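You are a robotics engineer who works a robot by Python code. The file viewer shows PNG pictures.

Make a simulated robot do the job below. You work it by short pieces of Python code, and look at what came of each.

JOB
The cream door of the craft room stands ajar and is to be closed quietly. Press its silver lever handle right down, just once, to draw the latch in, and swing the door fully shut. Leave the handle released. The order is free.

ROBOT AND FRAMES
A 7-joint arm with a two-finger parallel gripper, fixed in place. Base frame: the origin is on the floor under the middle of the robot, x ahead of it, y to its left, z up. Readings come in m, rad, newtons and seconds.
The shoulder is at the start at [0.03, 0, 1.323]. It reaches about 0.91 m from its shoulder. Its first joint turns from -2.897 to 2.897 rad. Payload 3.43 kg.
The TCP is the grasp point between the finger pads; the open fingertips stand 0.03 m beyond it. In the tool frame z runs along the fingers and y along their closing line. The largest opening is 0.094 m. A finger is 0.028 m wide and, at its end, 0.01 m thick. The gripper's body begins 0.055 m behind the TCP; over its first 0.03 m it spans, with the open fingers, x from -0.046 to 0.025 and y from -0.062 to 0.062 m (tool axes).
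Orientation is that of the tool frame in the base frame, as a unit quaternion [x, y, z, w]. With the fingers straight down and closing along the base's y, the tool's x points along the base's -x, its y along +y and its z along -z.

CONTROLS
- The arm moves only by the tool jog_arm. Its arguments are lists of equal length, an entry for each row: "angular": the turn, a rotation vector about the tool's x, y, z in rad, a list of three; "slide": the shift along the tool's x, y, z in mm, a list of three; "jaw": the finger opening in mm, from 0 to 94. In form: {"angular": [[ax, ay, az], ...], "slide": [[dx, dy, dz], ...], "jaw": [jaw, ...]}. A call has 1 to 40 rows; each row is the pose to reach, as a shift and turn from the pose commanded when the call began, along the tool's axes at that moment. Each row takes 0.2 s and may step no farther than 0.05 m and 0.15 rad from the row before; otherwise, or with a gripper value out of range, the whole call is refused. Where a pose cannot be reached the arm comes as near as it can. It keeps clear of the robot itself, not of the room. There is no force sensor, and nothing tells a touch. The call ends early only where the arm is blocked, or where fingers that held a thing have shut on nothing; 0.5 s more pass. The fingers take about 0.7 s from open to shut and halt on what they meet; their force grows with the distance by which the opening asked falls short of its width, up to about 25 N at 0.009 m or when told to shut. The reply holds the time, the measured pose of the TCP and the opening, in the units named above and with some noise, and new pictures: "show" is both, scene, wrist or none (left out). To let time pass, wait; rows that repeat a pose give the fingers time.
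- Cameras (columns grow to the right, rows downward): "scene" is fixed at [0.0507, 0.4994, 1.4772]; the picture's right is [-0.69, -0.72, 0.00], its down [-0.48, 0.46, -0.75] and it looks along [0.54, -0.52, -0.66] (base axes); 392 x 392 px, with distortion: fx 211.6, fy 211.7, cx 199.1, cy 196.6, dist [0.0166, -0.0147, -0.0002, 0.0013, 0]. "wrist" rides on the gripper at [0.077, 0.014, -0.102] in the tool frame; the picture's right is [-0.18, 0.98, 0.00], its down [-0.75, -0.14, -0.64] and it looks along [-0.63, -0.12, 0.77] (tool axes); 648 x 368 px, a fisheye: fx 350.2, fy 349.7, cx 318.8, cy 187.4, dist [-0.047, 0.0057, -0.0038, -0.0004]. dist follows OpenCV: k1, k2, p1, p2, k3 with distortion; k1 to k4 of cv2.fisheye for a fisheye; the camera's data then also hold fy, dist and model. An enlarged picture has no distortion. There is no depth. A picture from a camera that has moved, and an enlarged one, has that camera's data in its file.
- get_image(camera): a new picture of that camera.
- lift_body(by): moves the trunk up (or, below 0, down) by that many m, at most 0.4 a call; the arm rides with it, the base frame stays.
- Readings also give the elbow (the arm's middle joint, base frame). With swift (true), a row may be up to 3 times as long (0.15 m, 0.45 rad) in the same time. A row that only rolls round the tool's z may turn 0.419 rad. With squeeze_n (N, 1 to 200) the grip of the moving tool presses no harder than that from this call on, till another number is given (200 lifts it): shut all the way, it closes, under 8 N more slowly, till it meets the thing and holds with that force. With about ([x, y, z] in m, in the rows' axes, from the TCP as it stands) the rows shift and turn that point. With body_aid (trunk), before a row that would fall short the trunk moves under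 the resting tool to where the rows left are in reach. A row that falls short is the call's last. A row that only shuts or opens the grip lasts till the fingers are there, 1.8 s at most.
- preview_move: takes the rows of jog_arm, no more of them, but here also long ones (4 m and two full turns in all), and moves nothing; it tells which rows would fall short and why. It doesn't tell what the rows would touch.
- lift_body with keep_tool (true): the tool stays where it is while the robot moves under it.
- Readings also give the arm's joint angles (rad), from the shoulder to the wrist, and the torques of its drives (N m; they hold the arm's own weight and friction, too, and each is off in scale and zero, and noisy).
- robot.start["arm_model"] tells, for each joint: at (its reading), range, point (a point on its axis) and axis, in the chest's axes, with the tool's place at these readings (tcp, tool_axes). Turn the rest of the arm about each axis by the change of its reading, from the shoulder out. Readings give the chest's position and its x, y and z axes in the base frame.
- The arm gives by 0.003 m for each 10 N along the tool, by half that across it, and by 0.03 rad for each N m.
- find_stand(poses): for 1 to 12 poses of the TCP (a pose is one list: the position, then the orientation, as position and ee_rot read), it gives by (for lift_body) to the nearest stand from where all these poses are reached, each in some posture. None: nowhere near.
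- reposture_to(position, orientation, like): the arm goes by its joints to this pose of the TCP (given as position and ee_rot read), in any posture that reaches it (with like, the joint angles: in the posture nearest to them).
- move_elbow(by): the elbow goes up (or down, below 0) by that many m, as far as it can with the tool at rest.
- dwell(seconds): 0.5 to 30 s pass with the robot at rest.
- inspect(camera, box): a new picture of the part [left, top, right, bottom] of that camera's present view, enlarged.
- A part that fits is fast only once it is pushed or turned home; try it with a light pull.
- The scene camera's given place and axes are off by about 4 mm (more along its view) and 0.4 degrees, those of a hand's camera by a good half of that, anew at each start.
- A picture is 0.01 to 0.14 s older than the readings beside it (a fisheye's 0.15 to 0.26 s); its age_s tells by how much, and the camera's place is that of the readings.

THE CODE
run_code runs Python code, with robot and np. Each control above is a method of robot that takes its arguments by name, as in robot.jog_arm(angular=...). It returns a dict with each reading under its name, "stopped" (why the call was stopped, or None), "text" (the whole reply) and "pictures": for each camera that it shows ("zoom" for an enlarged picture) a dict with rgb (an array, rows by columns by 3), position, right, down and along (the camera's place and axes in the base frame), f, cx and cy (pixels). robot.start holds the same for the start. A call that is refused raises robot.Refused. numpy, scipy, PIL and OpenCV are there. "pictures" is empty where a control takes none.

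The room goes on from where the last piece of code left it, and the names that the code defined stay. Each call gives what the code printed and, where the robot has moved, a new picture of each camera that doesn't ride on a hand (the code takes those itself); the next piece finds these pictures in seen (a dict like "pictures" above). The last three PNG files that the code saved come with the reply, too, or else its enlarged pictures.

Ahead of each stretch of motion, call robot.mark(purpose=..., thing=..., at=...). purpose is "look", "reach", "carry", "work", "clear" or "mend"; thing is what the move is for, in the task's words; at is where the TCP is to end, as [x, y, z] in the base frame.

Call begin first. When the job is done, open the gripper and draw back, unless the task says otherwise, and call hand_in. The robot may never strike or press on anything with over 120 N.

Request:
begin()

```text
The code runs in /workdir/runs/start0.
time_s: 0.0
position: [0.1924, 0.3385, 1.1737]
ee_rot: [0.001, 1.0, 0.001, 0.0]
width: 0.0944
joint angles: [-1.161, 0.379, -0.042, 2.222, 0.03, 0.541, 1.094]
joint torques: [0.12, -14.98, -0.22, -5.52, -0.1, 0.0, 0.01]
elbow: [0.0986, 0.1538, 1.6482]
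trunk travel left (down, up): [-0.332, 0.258]
chest position: [0.0002, 0.0003, 1.3226]
chest axes: [[1.0, -0.0002, -0.0001], [0.0002, 1.0, -0.0002], [0.0001, 0.0002, 1.0]]
at 0 s; pictures: scene
```

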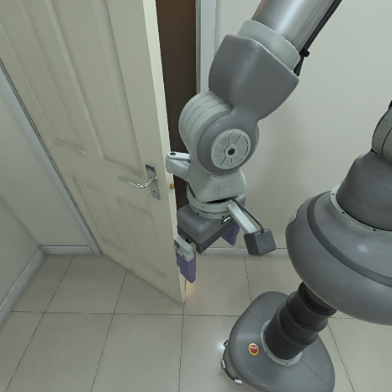

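```python
print({k:v for k,v in robot.start.items() if k not in('pictures',)})
from PIL import Image
r=robot.get_image(camera='scene'); s0=r['pictures']['scene']
print({k:v for k,v in s0.items() if k!='rgb'})
Image.fromarray(s0['rgb']).resize((1176,1176),Image.LANCZOS).save('s0.png')
r=robot.get_image(camera='wrist'); w0=r['pictures']['wrist']
print({k:v for k,v in w0.items() if k!='rgb'})
Image.fromarray(w0['rgb']).save('w0.png')
r=robot.inspect(camera='scene',box=[110,145,190,225]); z0=r['pictures']['zoom']
print({k:v for k,v in z0.items() if k!='rgb'}, z0['rgb'].shape)
Image.fromarray(z0['rgb']).save('z0.png')
```

```text
{'stopped': None, 'text': 'time_s: 0.0\nposition: [0.1924, 0.3385, 1.1737]\nee_rot: [0.001, 1.0, 0.001, 0.0]\nwidth: 0.0944\njoint angles: [-1.161, 0.379, -0.042, 2.222, 0.03, 0.541, 1.094]\njoint torques: [0.12, -14.98, -0.22, -5.52, -0.1, 0.0, 0.01]\nelbow: [0.0986, 0.1538, 1.6482]\ntrunk travel left (down, up): [-0.332, 0.258]\nchest position: [0.0002, 0.0003, 1.3226]\nchest axes: [[1.0, -0.0002, -0.0001], [0.0002, 1.0, -0.0002], [0.0001, 0.0002, 1.0]]', 'time_s': 0.0, 'position': [0.1924, 0.3385, 1.1737], 'ee_rot': [0.001, 1.0, 0.001, 0.0], 'width': 0.0944, 'joint angles': [-1.161, 0.379, -0.042, 2.222, 0.03, 0.541, 1.094], 'joint torques': [0.12, -14.98, -0.22, -5.52, -0.1, 0.0, 0.01], 'elbow': [0.0986, 0.1538, 1.6482], 'trunk travel left (down, up)': [-0.332, 0.258], 'chest position': [0.0002, 0.0003, 1.3226], 'chest axes': [[1.0, -0.0002, -0.0001], [0.0002, 1.0, -0.0002], [0.0001, 0.0002, 1.0]], 'arm_model': {'at': [-1.16064, 0.37909, -0.04259, 2.22163, 0.03037, 0.54158, 1.09502], 'range': [[-2.86234, 2.86234], [-1.46608, 2.05949], [-2.56563, 2.56563], [0.03491, 2.56563], [-2.86234, 2.86234], [-2.00713, 2.00713], [-3.00197, 3.00197]], 'point':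 [[0.0299, -0.0002, -0.1654], [0.0299, -0.0002, 0.0002], [0.046, 0.0368, 0.1017], [0.0989, 0.1546, 0.3246], [0.138, 0.2329, 0.2518], [0.192, 0.3376, 0.056], [0.192, 0.3376, -0.014]], 'axis': [[0.0001, 0.0002, -1.0], [-0.9171, 0.3987, 0.0], [0.1474, 0.3392, 0.9291], [-0.9004, 0.4347, -0.0158], [0.2363, 0.4583, -0.8568], [-0.8889, 0.4581, -0.0001], [0.0001, 0.0, -1.0]], 'slides': [False, False, False, False, False, False, False], 'tcp': [0.192, 0.3376, -0.149], 'tool_axes': [[-1.0, 0.0001, -0.0001], [0.0001, 1.0, 0.0], [0.0001, 0.0, -1.0]]}}
{'position': array([0.0507, 0.4994, 1.4772]), 'right': array([-0.6921, -0.7218,  0.    ]), 'down': array([-0.4795,  0.4597, -0.7475]), 'along': array([ 0.5396, -0.5173, -0.6642]), 'f': 211.6, 'cx': 199.1, 'cy': 196.6, 'fy': 211.7, 'dist': array([ 0.0166, -0.0147, -0.0002,  0.0013,  0.    ]), 'model': 'radial', 'age_s': 0.094}
{'position': array([0.1161, 0.3521, 1.2742]), 'right': array([1.839e-01, 9.829e-01, 5.000e-04]), 'down': array([ 0.7535, -0.1413,  0.6421]), 'along': array([ 0.6312, -0.1177, -0.7666]), 'f': 350.2, 'cx': 318.8, 'cy': 187.4, 'fy': 349.7, 'dist': array([-0.047 ,  0.0057, -0.0038, -0.0004]), 'model': 'fisheye', 'age_s': 0.161}
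{'position': array([0.0507, 0.4994, 1.4772]), 'right': array([-0.6921, -0.7218,  0.    ]), 'down': array([-0.4795,  0.4597, -0.7475]), 'along': array([ 0.5396, -0.5173, -0.6642]), 'f': 1038.2, 'cx': 436.7, 'cy': 252.6, 'age_s': 0.094} (392, 392, 3)
at 0 s; pictures: s0.png, w0.png, z0.png
```

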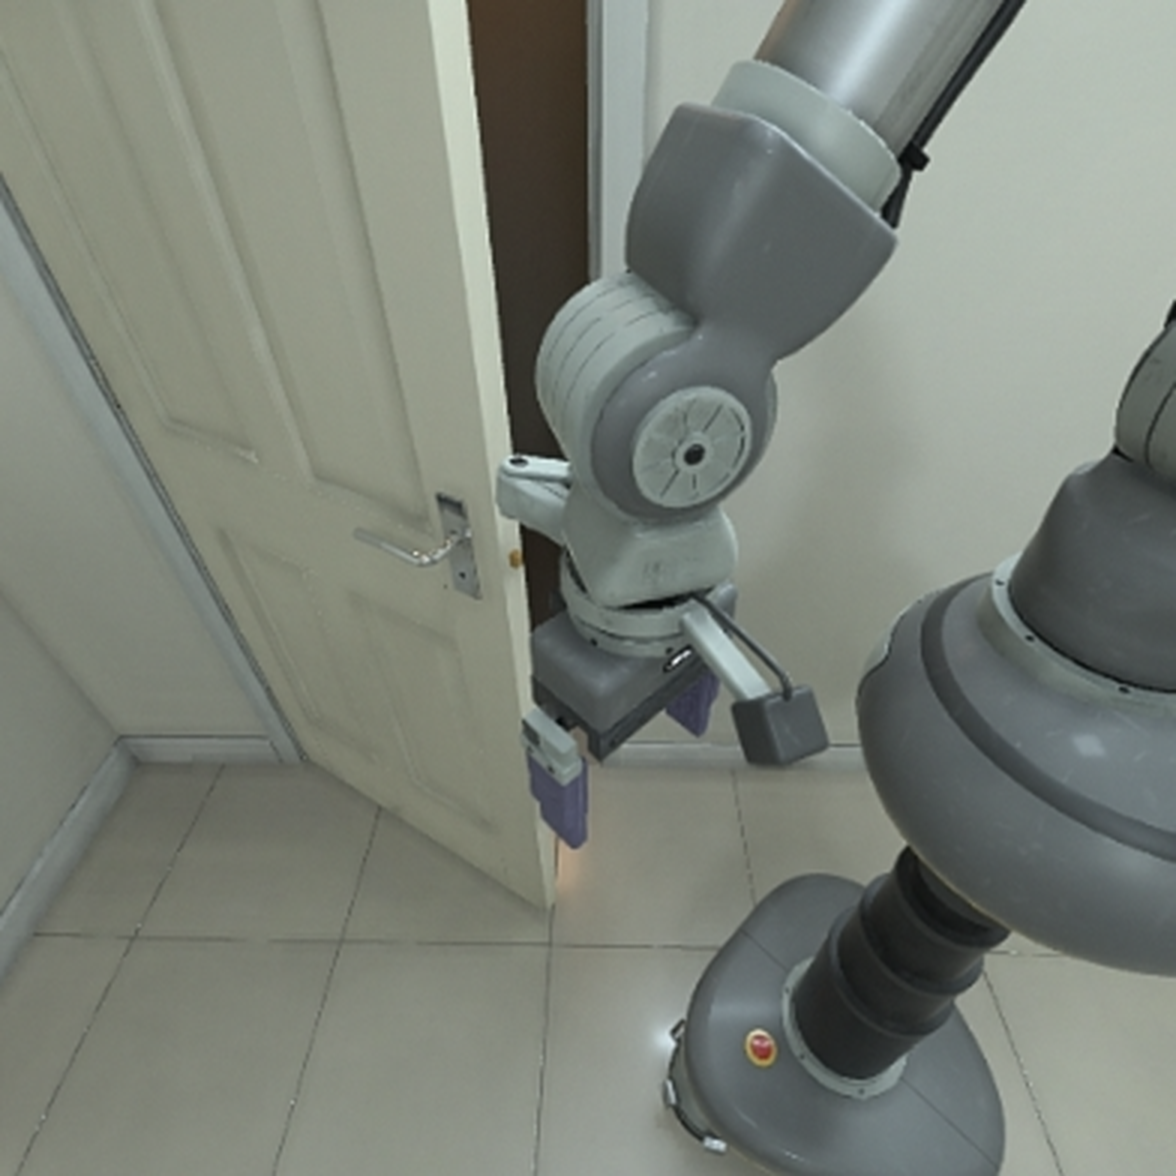

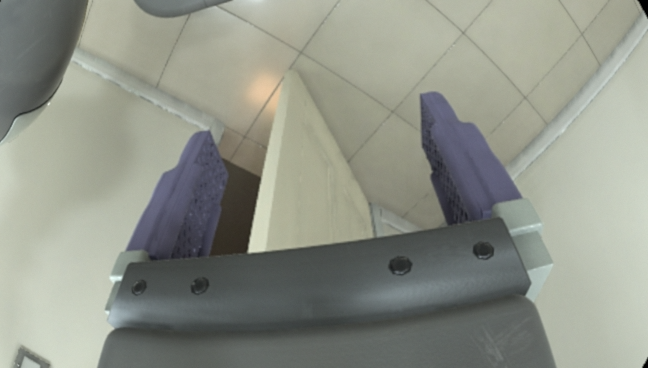

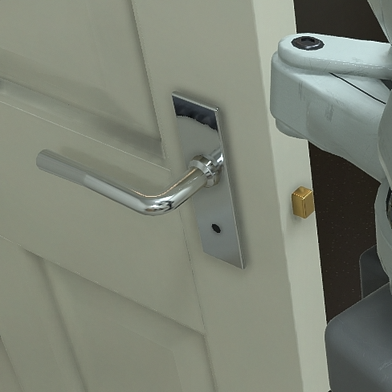

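```python
import cv2
def zoom(cam,box,name,scale=2):
    z=robot.inspect(camera=cam,box=box)['pictures']['zoom']
    im=Image.fromarray(z['rgb']); im.resize((im.width*scale,im.height*scale),Image.LANCZOS).save(name)
    print(name,z['rgb'].shape,z['f'],z['cx'],z['cy'])
    return z
z1=zoom('scene',[70,215,136,281],'z1.png')
z2=zoom('scene',[150,260,216,326],'z2.png')
z3=zoom('scene',[113,150,179,216],'z3.png',3)
```

```text
z1.png (392, 392, 3) 1260.0 767.4 -109.3
z2.png (392, 392, 3) 1258.4 291.8 -375.6
z3.png (392, 392, 3) 1256.8 511.0 276.5
at 0 s; pictures: z1.png, z2.png, z3.png
```

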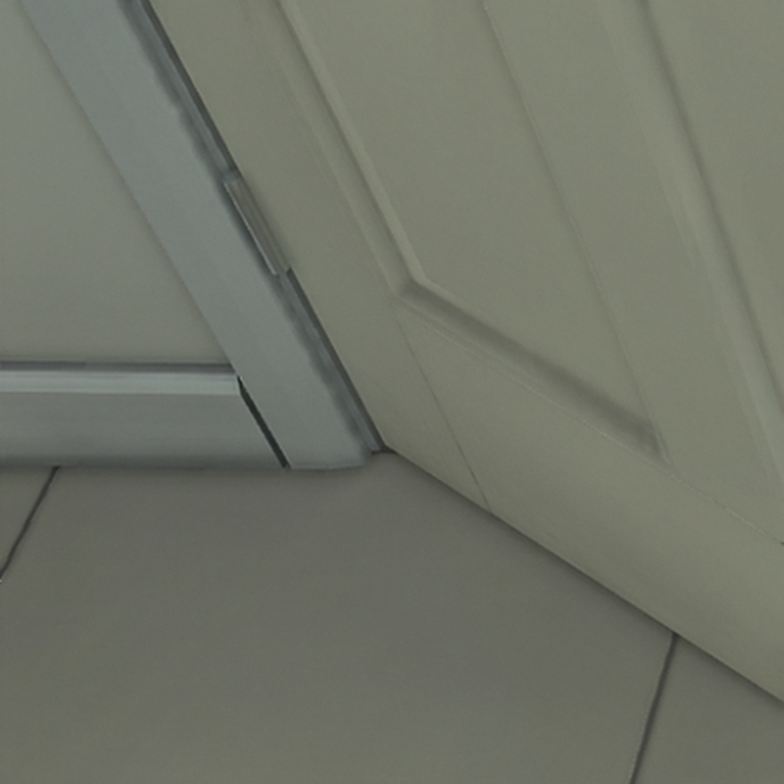

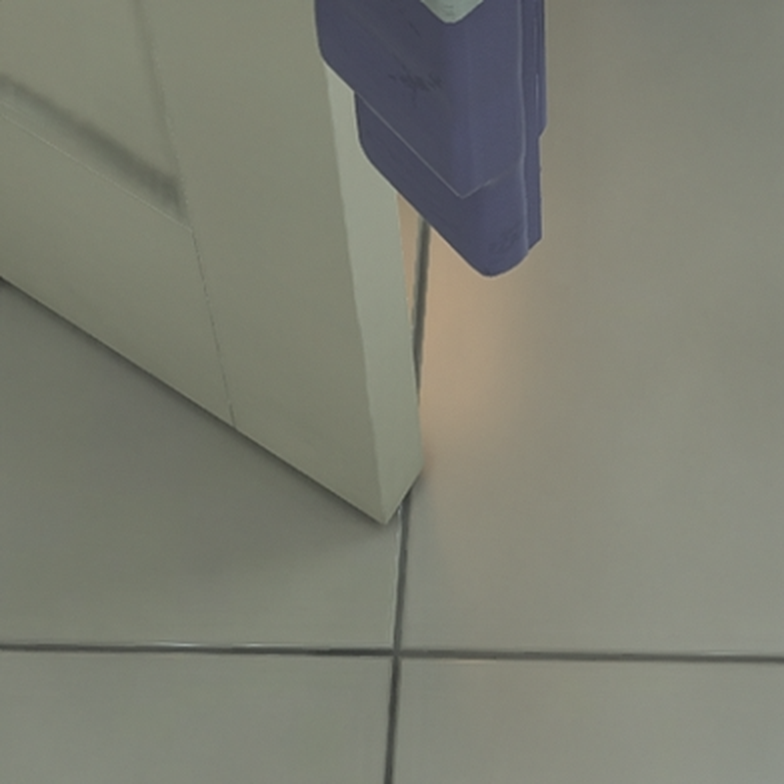

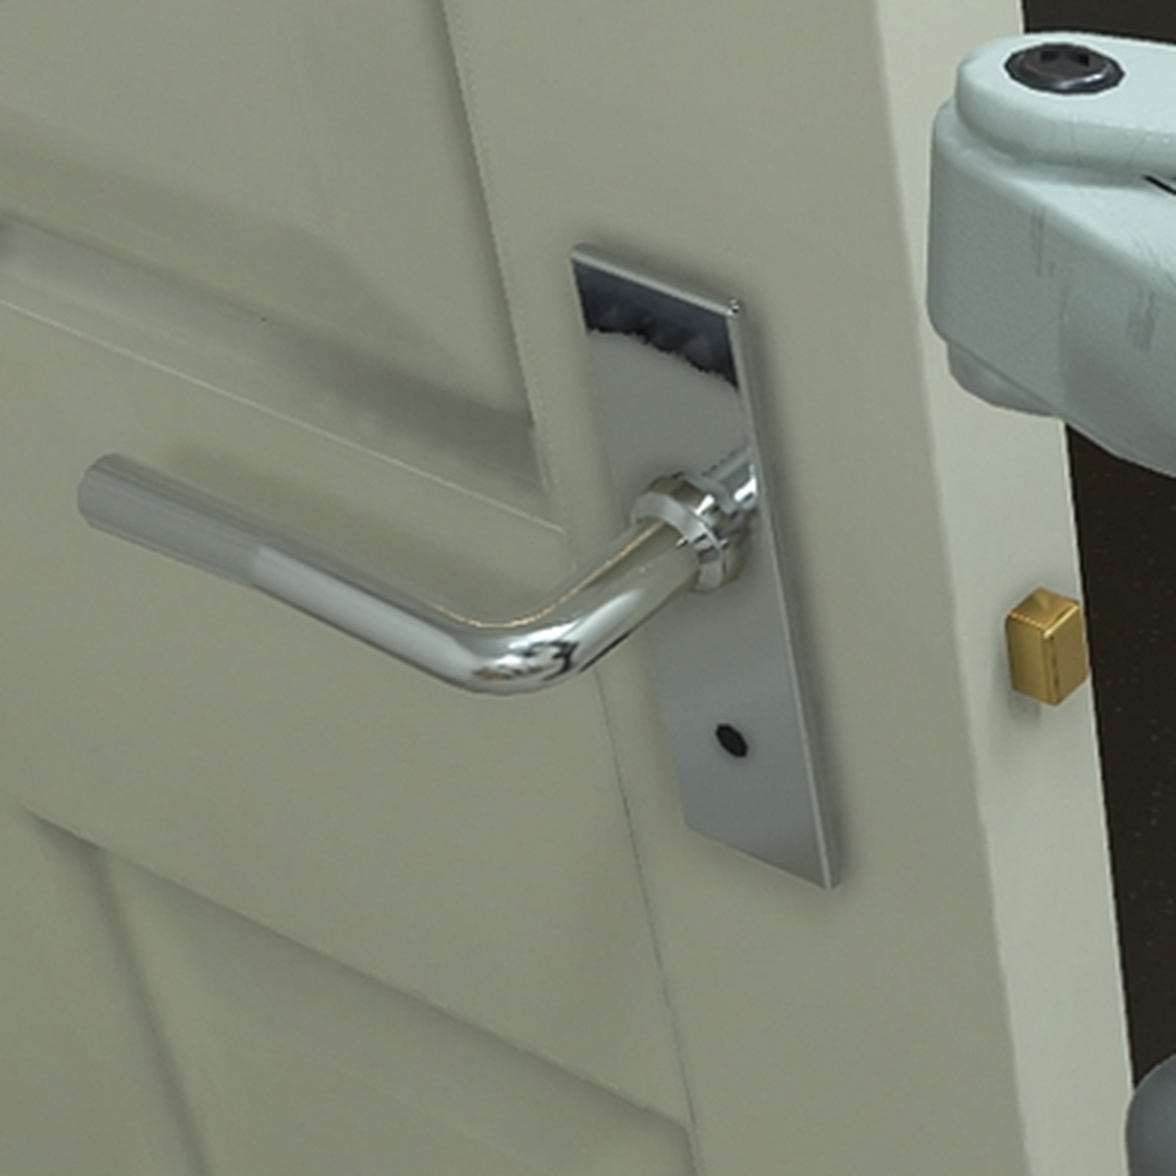

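```python
def ray(p,u,v):
    m=p.get('model')
    K=np.array([[p['f'],0,p['cx']],[0,p.get('fy',p['f']),p['cy']],[0,0,1]])
    pt=np.array([[[u,v]]],float)
    if m=='radial': x,y=cv2.undistortPoints(pt,K,np.array(p['dist']))[0,0]
    elif m=='fisheye': x,y=cv2.fisheye.undistortPoints(pt,K,np.array(p['dist']))[0,0]
    else: x,y=(u-p['cx'])/p['f'],(v-p['cy'])/p['f']
    d=x*np.array(p['right'])+y*np.array(p['down'])+np.array(p['along'])
    return np.array(p['position']),d/np.linalg.norm(d)
def zr(p,u,v,s): return ray(p,(u+.5)/s-.5,(v+.5)/s-.5)
def onz(r,z=0):
    o,d=r; return o+d*(z-o[2])/d[2]
def onplane(r,p,n):
    o,d=r; return o+d*np.dot(p-o,n)/np.dot(d,n)
np.set_printoptions(precision=4,suppress=True)
for z in (0,0.008):
    print(z)
    print('door foot hinge',onz(zr(z1,388,448,2),z), 'mid',onz(zr(z1,783,700,2),z), onz(zr(z2,0,277,2),z))
    print('door foot free',onz(zr(z2,386,523,2),z),onz(zr(z2,423,468,2),z))
print('architrave',onz(zr(z1,290,468,2)),onz(zr(z1,365,466,2)))
print('skirt',onz(zr(z1,0,466,2)),onz(zr(z1,285,467,2)),onz(zr(s0,740,770,3)),onz(zr(s0,855,773,3)))
print('tile',onz(zr(s0,40,935,3)),onz(zr(z2,397,654,2)),onz(zr(s0,700,947,3)),onz(zr(z2,388,783,2)),onz(zr(z2,425,225,2)))
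print('wrist foot',onz(ray(w0,292,70)),onz(ray(w0,301,52)))
z4=zoom('scene',[150,0,250,100],'z4.png')
z5=zoom('wrist',[180,30,400,250],'z5.png')
z6=zoom('scene',[0,50,100,250],'z6.png',3)
```

```text
0
door foot hinge [ 1.2985  0.3843 -0.    ] mid [0.9522 0.2875 0.    ] [0.8193 0.2524 0.    ]
door foot free [0.5486 0.1766 0.    ] [0.557  0.1417 0.    ]
0.008
door foot hinge [1.2917 0.3849 0.008 ] mid [0.9473 0.2887 0.008 ] [0.8152 0.2538 0.008 ]
door foot free [0.5459 0.1783 0.008 ] [0.5543 0.1436 0.008 ]
architrave [1.3293 0.439  0.    ] [1.2957 0.4018 0.    ]
skirt [ 1.4665  0.5799 -0.    ] [1.3324 0.4412 0.    ] [ 0.4739 -0.427  -0.    ] [ 0.2595 -0.6389  0.    ]
tile [1.279 1.009 0.   ] [0.4925 0.2165 0.    ] [ 0.2714 -0.0132  0.    ] [0.4482 0.2607 0.    ] [0.6661 0.045  0.    ]
wrist foot [0.5672 0.1636 0.    ] [0.5009 0.2128 0.    ]
z4.png (392, 392, 3) 830.8 193.3 769.4
z5.png (648, 648, 3) 900.3 415.8 473.1
z6.png (392, 392, 3) 412.6 398.4 287.7
at 0 s; pictures: z4.png, z5.png, z6.png
```

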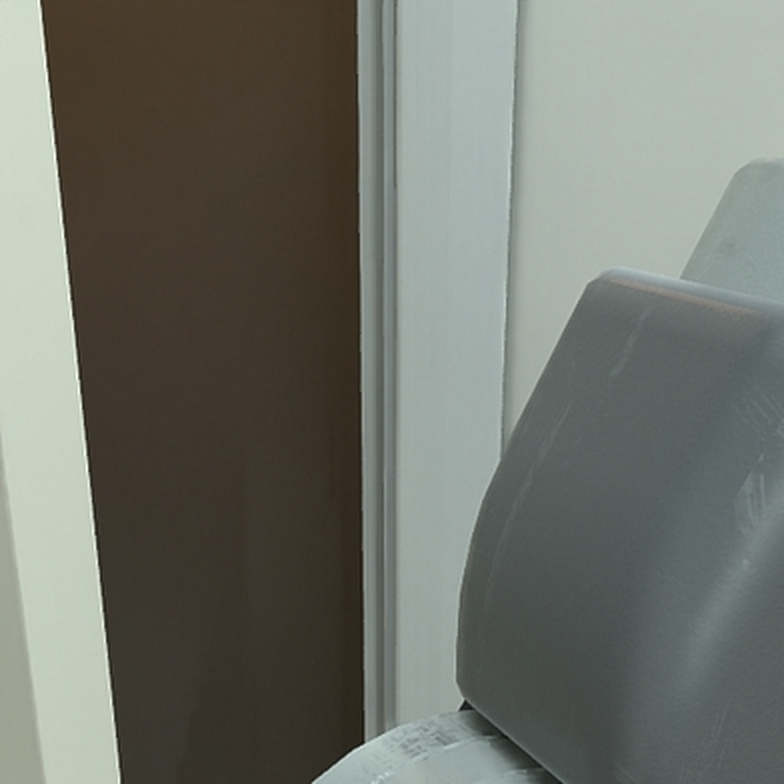

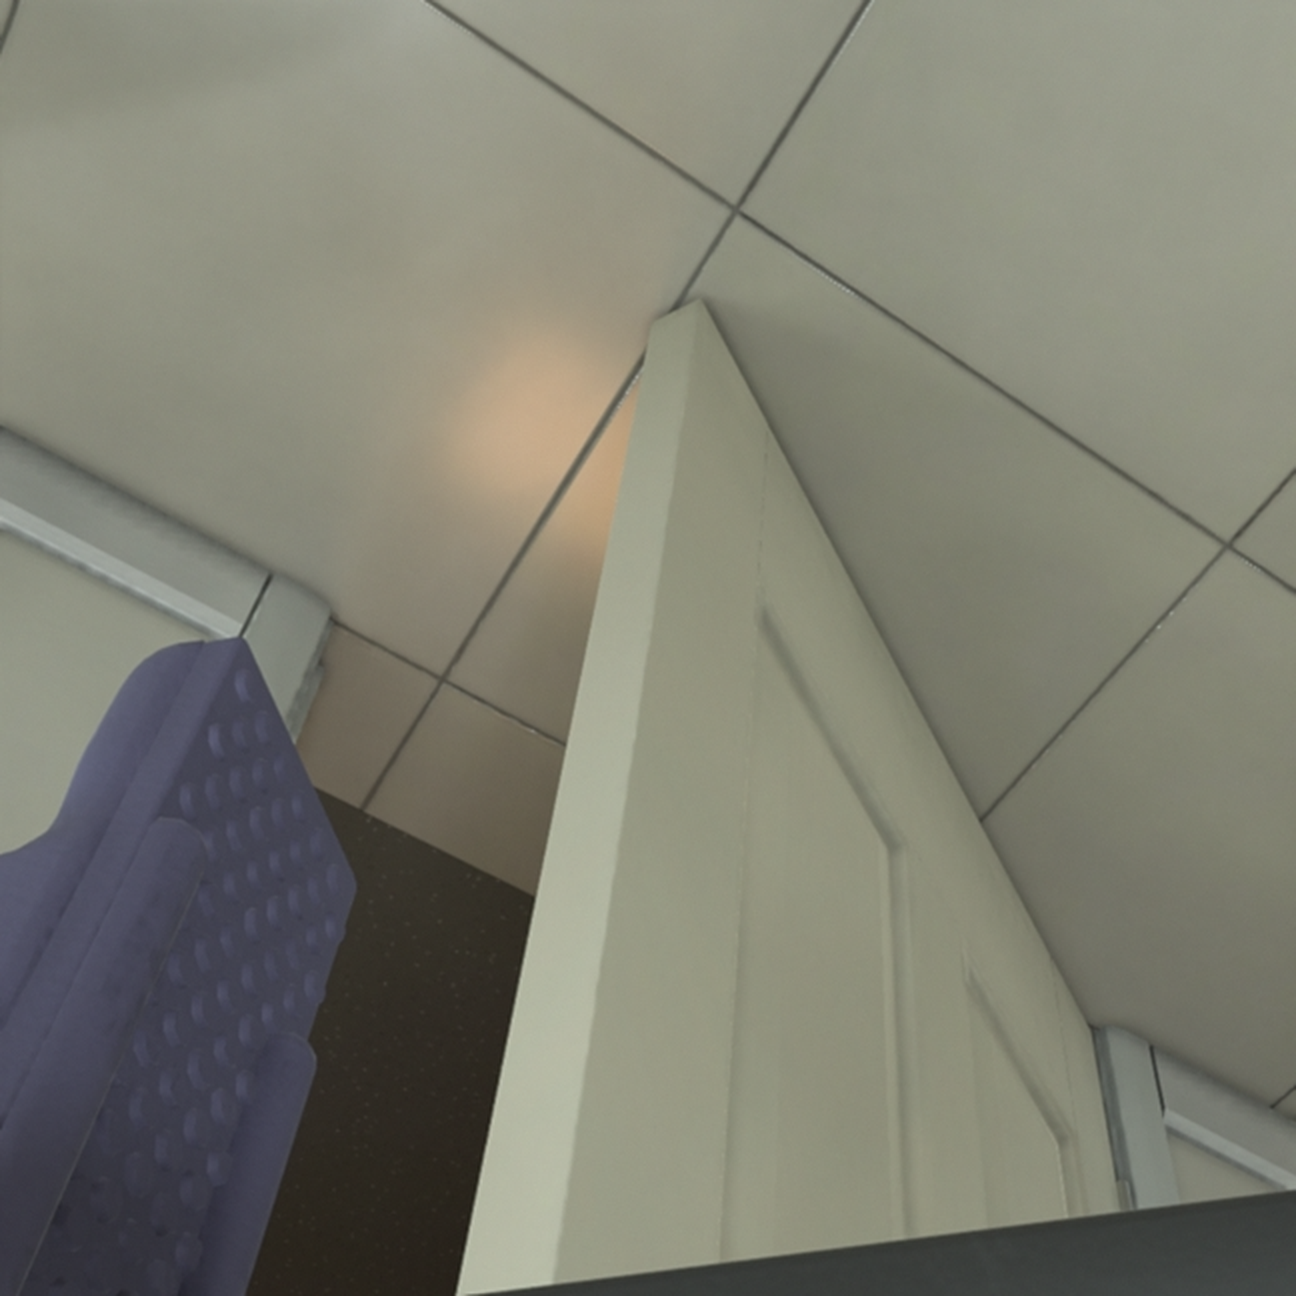

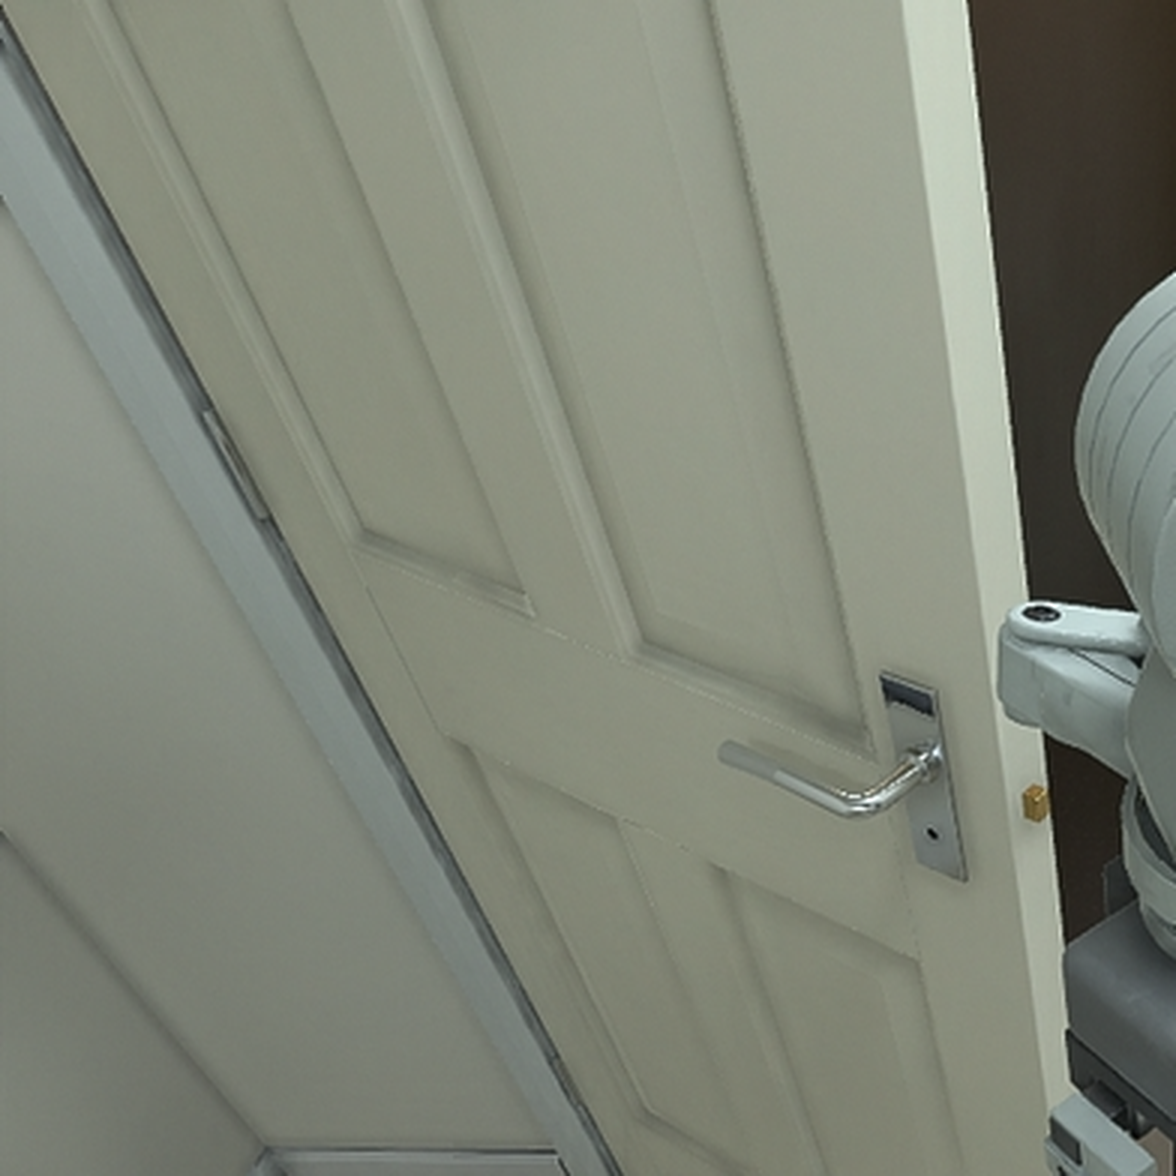

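```python
print('tile',onz(zr(z5,736,210,2)),onz(zr(z5,1228,545,2)),onz(zr(z5,443,680,2)))
print('foot',onz(zr(z5,701,298,2),.008),onz(zr(z5,652,321,2),.008),onz(zr(z5,1093,1027,2),.008))
print('arch',onz(zr(z5,272,574,2)),onz(zr(z5,328,603,2)),onz(zr(z5,1152,1044,2)),onz(zr(z5,1115,1025,2)),onz(zr(z5,0,427,2)))
F=np.array([0.5459,0.1783,0]);Hh=np.array([1.2917,0.3849,0])
u=(Hh-F)/np.linalg.norm(Hh-F); n=np.array([-u[1],u[0],0]); print(u,n,np.degrees(np.arctan2(u[1],u[0])))
def dc(p): return np.array([np.dot(p-F,u),np.dot(p-F,n),p[2]])
for nm,(a,b),off in [('plate tl',(571,256),.007),('plate tr',(731,316),.007),('plate br',(829,888),.007),('plate bl',(688,827),.007),('key',(731,740),.007),('collar',(680,538),.015),('edge',(878,10),0),('edge',(1025,1150),0)]:
    p=onplane(zr(z3,a,b,3),F+n*off,n); print(nm,p,dc(p))
for off in (.05,.055,.06,.065,.07):
    print(off,[dc(onplane(zr(z3,a,b,3),F+n*off,n)) for a,b in[(100,490),(260,552),(430,632),(520,672)]])
print('latch',dc(onplane(zr(z3,1068,655,3),F-u*.011,u)))
print('hinge',[dc(onplane(r,F+n*.005,n)) for r in (zr(z1,232,180,2),zr(z1,280,272,2),zr(z6,207,412,3),zr(z6,265,518,3))])
```

```text
tile [0.5037 0.213  0.    ] [0.8214 0.5341 0.    ] [ 0.8256 -0.105  -0.    ]
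foot [0.5555 0.1766 0.008 ] [0.5651 0.1386 0.008 ] [1.3026 0.3837 0.008 ]
arch [ 0.7082 -0.2062  0.    ] [ 0.7406 -0.1722  0.    ] [1.3429 0.4379 0.    ] [1.3114 0.4049 0.    ] [ 0.556  -0.3587  0.    ]
[0.9637 0.267  0.    ] [-0.267   0.9637  0.    ] 15.4836876250507
plate tl [0.6234 0.207  1.078 ] [0.0824 0.007  1.078 ]
plate tr [0.5853 0.1965 1.0777] [0.0429 0.007  1.0777]
plate br [0.5849 0.1964 0.9317] [0.0424 0.007  0.9317]
plate bl [0.6226 0.2068 0.9315] [0.0815 0.007  0.9315]
key [0.6052 0.202  0.9641] [0.0635 0.007  0.9641]
collar [0.5986 0.2085 1.0244] [0.0589 0.015  1.0244]
edge [0.5486 0.1791 1.1505] [ 0.0028 -0.      1.1505]
edge [0.5488 0.1791 0.8654] [ 0.003  -0.      0.8654]
0.05 [array([0.1879, 0.05  , 1.0097]), array([0.1419, 0.05  , 1.0115]), array([0.0963, 0.05  , 1.0093]), array([0.0728, 0.05  , 1.0089])]
0.055 [array([0.1805, 0.055 , 1.0157]), array([0.135 , 0.055 , 1.0174]), array([0.0901, 0.055 , 1.0153]), array([0.0669, 0.055 , 1.0149])]
0.06 [array([0.1731, 0.06  , 1.0216]), array([0.1282, 0.06  , 1.0234]), array([0.0839, 0.06  , 1.0213]), array([0.0609, 0.06  , 1.0209])]
0.065 [array([0.1657, 0.065 , 1.0276]), array([0.1214, 0.065 , 1.0293]), array([0.0776, 0.065 , 1.0273]), array([0.055 , 0.065 , 1.0268])]
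0.07 [array([0.1583, 0.07  , 1.0336]), array([0.1146, 0.07  , 1.0353]), array([0.0714, 0.07  , 1.0332]), array([0.0491, 0.07  , 1.0328])]
latch [-0.011  -0.0159  1.002 ]
hinge [array([0.7796, 0.005 , 0.2919]), array([0.7813, 0.005 , 0.2013]), array([0.7845, 0.005 , 1.0915]), array([0.7823, 0.005 , 1.0016])]
at 0 s; pictures: none, as the robot has not moved
```

```python
from scipy.spatial.transform import Rotation as R, Slerp
from scipy.optimize import least_squares
Z=np.array([0,0,1.])
am=robot.start['arm_model']
def fk(q,chest=np.array([0,0,1.3226])):
    T=np.eye(4); pts=[]
    for i in range(7):
        p=np.array(am['point'][i]);a=np.array(am['axis'][i]);a=a/np.linalg.norm(a)
        pts.append(T[:3,:3]@p+T[:3,3]+chest)
        Ri=R.from_rotvec(a*(q[i]-am['at'][i])).as_matrix()
        Ti=np.eye(4);Ti[:3,:3]=Ri;Ti[:3,3]=p-Ri@p
        T=T@Ti
    return T[:3,:3]@np.array(am['tcp'])+T[:3,3]+chest, T[:3,:3]@np.array(am['tool_axes']).T, np.array(pts)
def ik(p,Rm,q0,chest=np.array([0,0,1.3226])):
    def f(q):
        a,b,_=fk(q,chest); return np.r_[(a-p)*100,R.from_matrix(b@Rm.T).as_rotvec()*30,(q-q0)*.1]
    rg=np.array(am['range']); s=least_squares(f,np.clip(q0,rg[:,0]+1e-3,rg[:,1]-1e-3),bounds=(rg[:,0],rg[:,1]))
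    return s.x,np.linalg.norm(s.fun[:6])
S=F+u*.0625+n*.06+Z*1.0215
HG=F+u*.782+n*.005
def gpose(a,th,ph,sg=1,r=.07,back=0.0):
    z=-np.cos(a)*n+np.sin(a)*u; y=Z*sg; x=np.cross(y,z); Rm=np.c_[x,y,z]
    p=S+u*r-z*back
    A=R.from_rotvec(n*th).as_matrix(); p=S+A@(p-S); Rm=A@Rm
    B=R.from_rotvec(Z*ph).as_matrix(); p=HG+B@(p-HG); Rm=B@Rm
    return p,Rm
P0=np.array(robot.start['position']);R0=R.from_quat(robot.start['ee_rot']).as_matrix();q0=np.array(robot.start['joint angles'])
d=np.radians
for sg in(1,-1):
  for a in (30,35,40,45):
   for cz in (1.3226,1.17):
    ch=np.array([0,0,cz]); q=q0.copy()
    p1,R1=gpose(d(a),0,0,sg,back=.1); sl=Slerp([0,1],R.from_matrix([R0,R1]))
    for t in np.linspace(0,1,12): q,e=ik((P0+Z*(cz-1.3226))*(1-t)+p1*t,sl(t).as_matrix(),q,ch)
    print('sg',sg,'a',a,'cz',cz,'turn',R.from_matrix(R1@R0.T).magnitude().round(2))
    for th,ph in[(0,0),(40,0),(40,30),(0,30)]:
        p,Rm=gpose(d(a),d(th),d(ph),sg,back=.005); q,e=ik(p,Rm,q,ch); print('   ',th,ph,p,q.round(2),round(e,2),fk(q,ch)[2][3].round(2))
```

```text
Traceback (most recent call last):
  File "code5", line 35, in <module>
    print('sg',sg,'a',a,'cz',cz,'turn',R.from_matrix(R1@R0.T).magnitude().round(2))
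                                       ^^^^^^^^^^^^^^^^^^^^^^^^^^^^^^^^^^^^^^^^
AttributeError: 'float' object has no attribute 'round'
at 0 s; pictures: none, as the robot has not moved
```

```python
for sg in(1,-1):
  for a in (30,35,40,45):
   for cz in (1.3226,1.17):
    ch=np.array([0,0,cz]); q=q0.copy()
    p1,R1=gpose(d(a),0,0,sg,back=.1); sl=Slerp([0,1],R.from_matrix([R0,R1]))
    for t in np.linspace(0,1,12): q,e=ik((P0+Z*(cz-1.3226))*(1-t)+p1*t,sl(t).as_matrix(),q,ch)
    print('sg',sg,'a',a,'cz',cz,'turn',round(R.from_matrix(R1@R0.T).magnitude(),2))
    for th,ph in[(0,0),(40,0),(40,30),(0,30)]:
        p,Rm=gpose(d(a),d(th),d(ph),sg,back=.005); q,e=ik(p,Rm,q,ch); print('   ',th,ph,p,q.round(2),round(e,2),fk(q,ch)[2][3].round(2))
```

```text
sg 1 a 30 cz 1.3226 turn 2.59
    0 0 [0.654  0.275  1.0215] [-1.2   2.06 -1.77  1.    0.68  0.95  3.  ] 8.58 [0.18 0.29 1.16]
    40 0 [0.6388 0.2708 0.9781] [-0.93  2.03 -1.76  0.41  0.61  1.29  2.79] 0.0 [0.26 0.24 1.17]
    40 30 [ 0.7877 -0.0427  0.9781] [-0.62  2.03 -1.46  1.07  0.2  -0.17  2.63] 0.0 [0.32 0.16 1.16]
    0 30 [ 0.7988 -0.0314  1.0215] [-0.59  2.   -1.33  1.04  1.17 -0.51  2.18] 0.0 [0.32 0.15 1.16]
sg 1 a 30 cz 1.17 turn 2.59
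    0 0 [0.654  0.275  1.0215] [-1.15  2.06 -2.07  1.    0.75  1.09  3.  ] 0.65 [0.2  0.29 1.02]
    40 0 [0.6388 0.2708 0.9781] [-1.17  1.91 -1.83  0.96  0.78  1.16  2.36] 0.0 [0.2  0.3  1.06]
    40 30 [ 0.7877 -0.0427  0.9781] [-0.66  1.55 -1.18  1.37  0.01 -0.31  2.28] 0.0 [0.34 0.19 1.16]
    0 30 [ 0.7988 -0.0314  1.0215] [-0.66  1.6  -1.18  1.37  0.6  -0.59  2.39] 0.0 [0.34 0.19 1.15]
sg 1 a 35 cz 1.3226 turn 2.53
    0 0 [0.6537 0.2747 1.0215] [-1.25  2.06 -1.71  1.09  0.66  0.82  3.  ] 8.06 [0.17 0.3  1.16]
    40 0 [0.6386 0.2705 0.9783] [-1.08  2.02 -1.62  0.7   0.6   1.07  2.69] 0.0 [0.22 0.27 1.17]
    40 30 [ 0.7877 -0.0431  0.9783] [-0.6   1.97 -1.38  1.11  0.1  -0.3   2.62] 0.0 [0.33 0.16 1.18]
    0 30 [ 0.7987 -0.0319  1.0215] [-0.56  1.98 -1.29  1.06  0.96 -0.61  2.33] 0.0 [0.33 0.15 1.17]
sg 1 a 35 cz 1.17 turn 2.53
    0 0 [0.6537 0.2747 1.0215] [-1.22  2.06 -1.97  1.12  0.7   0.93  3.  ] 0.36 [0.18 0.3  1.01]
    40 0 [0.6386 0.2705 0.9783] [-1.23  1.84 -1.68  1.08  0.72  1.    2.33] 0.0 [0.18 0.32 1.08]
    40 30 [ 0.7877 -0.0431  0.9783] [-0.62  1.48 -1.11  1.39 -0.14 -0.39  2.32] 0.0 [0.35 0.18 1.19]
    0 30 [ 0.7987 -0.0319  1.0215] [-0.6   1.52 -1.08  1.39  0.46 -0.73  2.38] 0.0 [0.35 0.18 1.17]
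sg 1 a 40 cz 1.3226 turn 2.47
    0 0 [0.6535 0.2743 1.0215] [-1.3   2.06 -1.65  1.17  0.64  0.68  3.  ] 7.56 [0.15 0.3  1.15]
    40 0 [0.6384 0.2702 0.9786] [-1.16  1.98 -1.51  0.88  0.59  0.89  2.63] 0.0 [0.2  0.29 1.17]
    40 30 [ 0.7877 -0.0434  0.9786] [-0.57  1.91 -1.32  1.13 -0.01 -0.41  2.63] 0.0 [0.34 0.15 1.19]
    0 30 [ 0.7986 -0.0323  1.0215] [-0.52  1.93 -1.21  1.08  0.78 -0.74  2.39] 0.0 [0.34 0.14 1.18]
sg 1 a 40 cz 1.17 turn 2.47
    0 0 [0.6535 0.2743 1.0215] [-1.28  2.06 -1.89  1.22  0.67  0.78  3.  ] 0.05 [0.16 0.3  1.01]
    40 0 [0.6384 0.2702 0.9786] [-1.28  1.76 -1.55  1.19  0.66  0.85  2.3 ] 0.0 [0.17 0.33 1.1 ]
    40 30 [ 0.7877 -0.0434  0.9786] [-0.57  1.42 -1.05  1.4  -0.28 -0.46  2.35] 0.0 [0.35 0.17 1.21]
    0 30 [ 0.7986 -0.0323  1.0215] [-0.54  1.46 -0.98  1.4   0.33 -0.85  2.37] 0.0 [0.36 0.16 1.19]
sg 1 a 45 cz 1.3226 turn 2.41
    0 0 [0.6532 0.274  1.0215] [-1.33  2.06 -1.6   1.25  0.64  0.54  3.  ] 7.09 [0.14 0.3  1.15]
    40 0 [0.6382 0.2698 0.9788] [-1.21  1.93 -1.4   1.01  0.58  0.73  2.58] 0.0 [0.18 0.3  1.19]
    40 30 [ 0.7877 -0.0438  0.9788] [-0.54  1.87 -1.26  1.15 -0.11 -0.52  2.63] 0.0 [0.34 0.15 1.21]
    0 30 [ 0.7986 -0.0327  1.0215] [-0.47  1.89 -1.13  1.07  0.62 -0.86  2.41] 0.0 [0.35 0.12 1.19]
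sg 1 a 45 cz 1.17 turn 2.41
    0 0 [0.6532 0.274  1.0215] [-1.33  2.04 -1.8   1.31  0.63  0.62  3.  ] 0.0 [0.14 0.31 1.01]
    40 0 [0.6382 0.2698 0.9788] [-1.3   1.66 -1.41  1.28  0.58  0.69  2.29] 0.0 [0.16 0.34 1.13]
    40 30 [ 0.7877 -0.0438  0.9788] [-0.52  1.37 -1.01  1.39 -0.43 -0.53  2.41] 0.0 [0.36 0.15 1.22]
    0 30 [ 0.7986 -0.0327  1.0215] [-0.47  1.42 -0.91  1.4   0.2  -0.95  2.36] 0.0 [0.37 0.14 1.2 ]
sg -1 a 30 cz 1.3226 turn 1.72
    0 0 [0.654  0.275  1.0215] [-0.82  1.9  -0.68  0.31 -0.9   1.4   0.57] 0.0 [0.28 0.23 1.18]
    40 0 [0.6388 0.2708 0.9781] [-0.81  1.81 -0.46  0.41 -0.8   1.32 -0.08] 0.0 [0.28 0.24 1.21]
    40 30 [ 0.7877 -0.0427  0.9781] [-0.23  1.54 -0.34  1.07 -2.43  0.62  0.88] 0.0 [0.39 0.07 1.3 ]
    0 30 [ 0.7988 -0.0314  1.0215] [-0.15  1.57 -0.22  1.04 -2.67  1.    1.54] 0.0 [0.39 0.05 1.29]
sg -1 a 30 cz 1.17 turn 1.72
    0 0 [0.654  0.275  1.0215] [-1.    1.42 -0.64  0.98 -1.04  1.21  0.67] 0.0 [0.25 0.29 1.19]
    40 0 [0.6388 0.2708 0.9781] [-0.89  1.34 -0.39  0.96 -0.94  1.22 -0.04] 0.0 [0.27 0.27 1.22]
    40 30 [ 0.7877 -0.0427  0.9781] [-0.13  1.14 -0.13  1.37 -2.5   0.63  0.66] 0.0 [0.37 0.04 1.29]
    0 30 [ 0.7988 -0.0314  1.0215] [ 0.    1.17  0.06  1.37 -2.82  1.01  1.34] 0.0 [0.38 0.   1.28]
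sg -1 a 35 cz 1.3226 turn 1.76
    0 0 [0.6537 0.2747 1.0215] [-0.94  1.79 -0.7   0.66 -0.94  1.21  0.74] 0.0 [0.26 0.27 1.22]
    40 0 [0.6386 0.2705 0.9783] [-0.86  1.67 -0.43  0.7  -0.86  1.13  0.04] 0.0 [0.28 0.26 1.25]
    40 30 [ 0.7877 -0.0431  0.9783] [-0.14  1.49 -0.22  1.11 -2.63  0.61  0.9 ] 0.0 [0.39 0.04 1.32]
    0 30 [ 0.7987 -0.0319  1.0215] [-0.08  1.56 -0.13  1.06 -2.86  1.03  1.56] 0.0 [0.39 0.02 1.29]
sg -1 a 35 cz 1.17 turn 1.76
    0 0 [0.6537 0.2747 1.0215] [-1.04  1.39 -0.66  1.11 -1.1   1.1   0.76] 0.0 [0.23 0.3  1.21]
    40 0 [0.6386 0.2705 0.9783] [-0.9   1.27 -0.38  1.08 -0.98  1.1   0.01] 0.0 [0.26 0.27 1.24]
    40 30 [ 0.7877 -0.0431  0.9783] [-0.02  1.11 -0.01  1.39 -2.62  0.59  0.65] 0.0 [0.37 0.01 1.3 ]
    0 30 [ 0.7987 -0.0319  1.0215] [-0.17  1.18 -0.26  1.39 -2.86  0.95  1.65] 0.0 [0.38 0.05 1.27]
sg -1 a 40 cz 1.3226 turn 1.79
    0 0 [0.6535 0.2743 1.0215] [-1.    1.75 -0.73  0.83 -1.    1.08  0.85] 0.0 [0.24 0.28 1.23]
    40 0 [0.6384 0.2702 0.9786] [-0.88  1.59 -0.42  0.88 -0.92  0.98  0.12] 0.0 [0.27 0.27 1.28]
    40 30 [ 0.7877 -0.0434  0.9786] [-0.04  1.45 -0.09  1.13 -2.82  0.59  0.91] 0.0 [0.4  0.01 1.33]
    0 30 [ 0.7986 -0.0323  1.0215] [-0.17  1.58 -0.36  1.08 -2.86  1.01  1.79] 0.0 [0.39 0.05 1.28]
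sg -1 a 40 cz 1.17 turn 1.79
    0 0 [0.6535 0.2743 1.0215] [-1.08  1.36 -0.7   1.22 -1.18  1.    0.85] 0.0 [0.22 0.31 1.22]
    40 0 [0.6384 0.2702 0.9786] [-0.9   1.21 -0.38  1.19 -1.02  0.98  0.06] 0.0 [0.26 0.27 1.27]
    40 30 [ 0.7877 -0.0434  0.9786] [-0.61  1.5  -1.18  1.4  -0.36 -0.5  -0.57] 0.0 [0.35 0.18 1.18]
    0 30 [ 0.7986 -0.0323  1.0215] [-0.59  1.57 -1.14  1.4   0.36 -0.81 -0.6 ] 0.0 [0.35 0.18 1.16]
sg -1 a 45 cz 1.3226 turn 1.83
    0 0 [0.6532 0.274  1.0215] [-1.06  1.74 -0.78  0.96 -1.06  0.96  0.96] 0.0 [0.23 0.3  1.24]
    40 0 [0.6382 0.2698 0.9788] [-0.9   1.53 -0.43  1.01 -0.98  0.84  0.2 ] 0.0 [0.27 0.28 1.3 ]
    40 30 [ 0.7877 -0.0438  0.9788] [ 0.25  1.48  0.42  1.13 -2.86  0.57  0.39] 1.16 [ 0.39 -0.08  1.32]
    0 30 [ 0.7986 -0.0327  1.0215] [-0.25  1.64 -0.57  1.07 -2.86  1.02  2.01] 0.0 [0.39 0.07 1.27]
sg -1 a 45 cz 1.17 turn 1.83
    0 0 [0.6532 0.274  1.0215] [-1.12  1.35 -0.74  1.31 -1.27  0.9   0.96] 0.0 [0.21 0.31 1.22]
    40 0 [0.6382 0.2698 0.9788] [-0.9   1.16 -0.37  1.28 -1.07  0.87  0.11] 0.0 [0.26 0.26 1.28]
    40 30 [ 0.7877 -0.0438  0.9788] [-0.54  1.41 -1.07  1.39 -0.44 -0.55 -0.65] 0.0 [0.36 0.16 1.21]
    0 30 [ 0.7986 -0.0327  1.0215] [-0.5   1.45 -0.97  1.4   0.22 -0.94 -0.72] 0.0 [0.36 0.15 1.19]
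at 0 s; pictures: none, as the robot has not moved
```

```python
def mkrows(poses,jaw,base):
    Pc,Rc=base
    ang=[R.from_matrix(Rc.T@Rm).as_rotvec().tolist() for p,Rm in poses]
    sl=[(Rc.T@(p-Pc)*1000).tolist() for p,Rm in poses]
    jw=[float(j) for j in (jaw if hasattr(jaw,'__len__') else [jaw]*len(poses))]
    return dict(angular=ang,slide=sl,jaw=jw)
for a,dz in[(35,0),(40,0),(30,.15),(25,.15),(25,.2),(35,.15)]:
    ps=[gpose(d(a),0,0,-1,back=.1),gpose(d(a),0,0,-1)]+[gpose(d(a),d(t),0,-1) for t in(15,30,45)]+[gpose(d(a),d(45),d(t),-1) for t in(5,10,15,20,25,31)]+[gpose(d(a),d(t),d(31),-1) for t in(30,15,0)]+[gpose(d(a),0,d(31),-1,back=.12)]
    ps=[(p+Z*dz,Rm) for p,Rm in ps]
    r=robot.preview_move(**mkrows(ps,60,(P0,R0))); print(a,dz,r['text'],'\n')
```

```text
35 0 every row is in reach 

40 0 every row is in reach 

30 0.15 every row is in reach 

25 0.15 every row is in reach 

25 0.2 every row is in reach 

35 0.15 every row is in reach
at 0 s; pictures: scene
```

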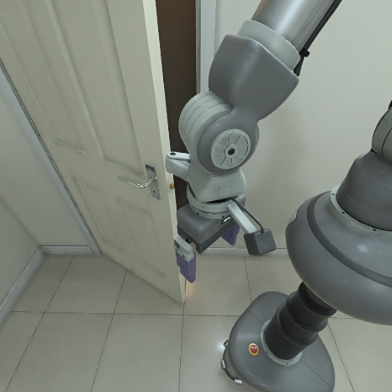

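```python
A=d(30)
pg,Rg=gpose(A,0,0,-1,back=.085)
robot.mark(purpose='reach',thing='silver lever handle',at=pg.tolist())
r=robot.lift_body(by=-0.15); print(r['text'])
def meas(r): return np.array(r['position']),R.from_quat(r['ee_rot']).as_matrix()
cmd=meas(r)
log=[]
def go(poses,jaw,**kw):
    global cmd,last
    r=robot.jog_arm(**mkrows(poses,jaw,cmd),**kw); last=r; log.append(r)
    cmd=poses[-1]; p,Rm=meas(r)
    print(r['text']); print('stopped',r['stopped'],'err mm',(p-cmd[0])*1000,'rot',R.from_matrix(Rm@cmd[1].T).as_rotvec())
    return r
def ease(N):
    t=np.arange(1,N+1)/N; return .5-.5*np.cos(np.pi*t)
pa=cmd[0]; c1=pa+np.array([.15,.01,0]); c2=pg-Rg[:,2]*.06
sl=Slerp([0,1],R.from_matrix([cmd[1],Rg]))
ts=ease(20)
ps=[((1-t)**3*pa+3*t*(1-t)**2*c1+3*t*t*(1-t)*c2+t**3*pg,sl(t).as_matrix()) for t in ts]
pv=robot.preview_move(**mkrows(ps,60,cmd)); print(pv['text'])
if 'every row' in pv['text']:
    r=go(ps,94-34*ts)
    w1=robot.get_image(camera='wrist')['pictures']['wrist']
    Image.fromarray(w1['rgb']).resize((1296,736),Image.LANCZOS).save('w1.png')
```

```text
time_s: 2.3
position: [0.1925, 0.3386, 1.0242]
ee_rot: [0.001, 1.0, 0.001, 0.0]
width: 0.0944
joint angles: [-1.159, 0.377, -0.04, 2.22, 0.028, 0.546, 1.098]
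joint torques: [0.17, -14.48, -0.05, -5.72, -0.11, -0.06, -0.01]
elbow: [0.0957, 0.1547, 1.4979]
trunk travel left (down, up): [-0.182, 0.408]
chest position: [-0.0005, -0.0008, 1.1709]
chest axes: [[1.0, 0.0, -0.0001], [0.0, 1.0, -0.0001], [0.0001, 0.0001, 1.0]]
every row is in reach
time_s: 6.8
position: [0.5969, 0.331, 1.0216]
ee_rot: [0.273, -0.651, 0.653, -0.272]
width: 0.0621
joint angles: [-1.112, 1.417, -0.6, 0.983, -0.99, 1.33, 0.658]
joint torques: [0.29, -26.66, -5.84, -4.97, -1.16, 0.75, 0.13]
elbow: [0.2121, 0.3159, 1.1992]
joints allow a turn about the tool's z of: [2.967, -3.665]
trunk travel left (down, up): [-0.182, 0.408]
chest position: [-0.0004, -0.0007, 1.1711]
chest axes: [[1.0, 0.0, -0.0002], [0.0, 1.0, -0.0002], [0.0002, 0.0002, 1.0]]
stopped None err mm [-0.0639 -0.0897  0.1   ] rot [-0.0032  0.0002 -0.0021]
at 7 s; pictures: scene, w1.png
```

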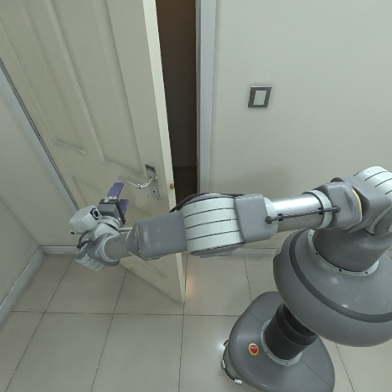

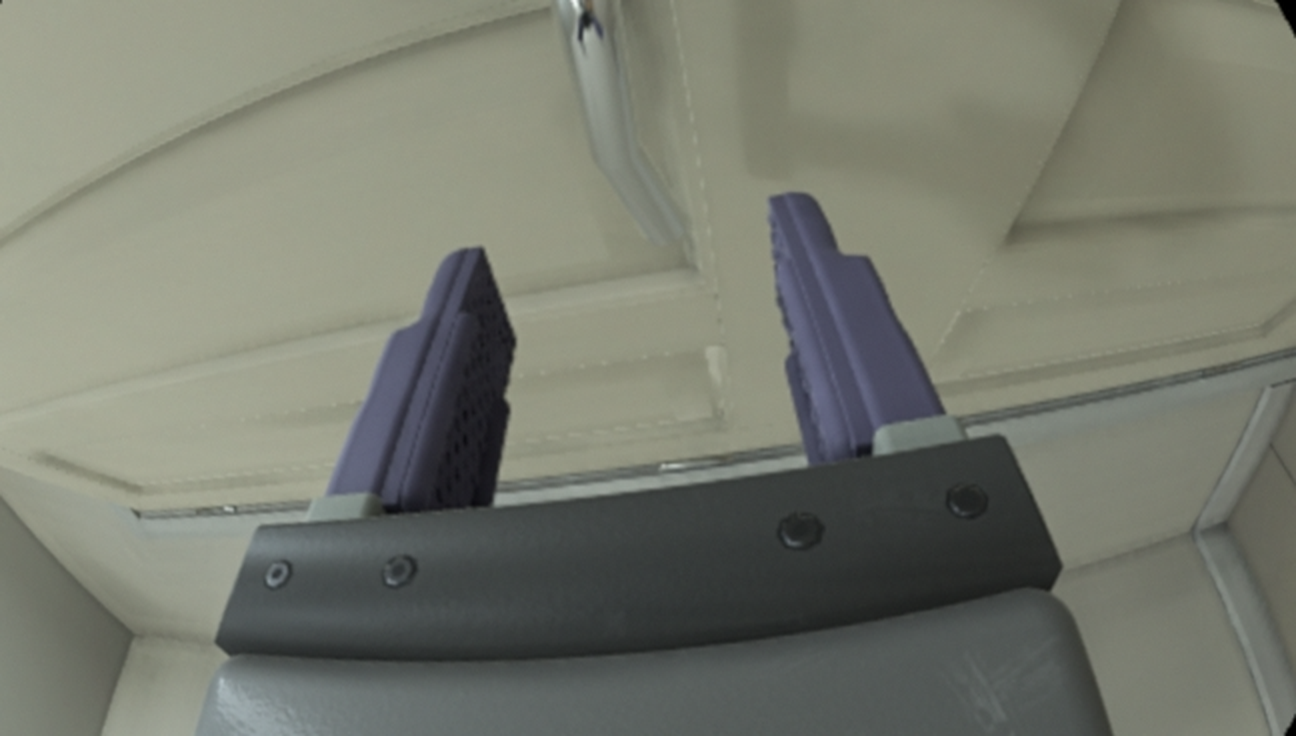

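```python
z7=zoom('wrist',[240,0,390,150],'z7.png',2)
z8=zoom('wrist',[290,160,400,270],'z8.png',2)
z9=zoom('scene',[100,130,220,250],'z9.png',3)
print(z7['position'])
```

```text
z7.png (648, 648, 3) 1268.9 340.3 783.9
z8.png (648, 648, 3) 1984.2 167.4 158.5
z9.png (392, 392, 3) 692.1 323.7 217.4
[0.4716 0.3483 1.005 ]
at 7 s; pictures: z7.png, z8.png, z9.png
```

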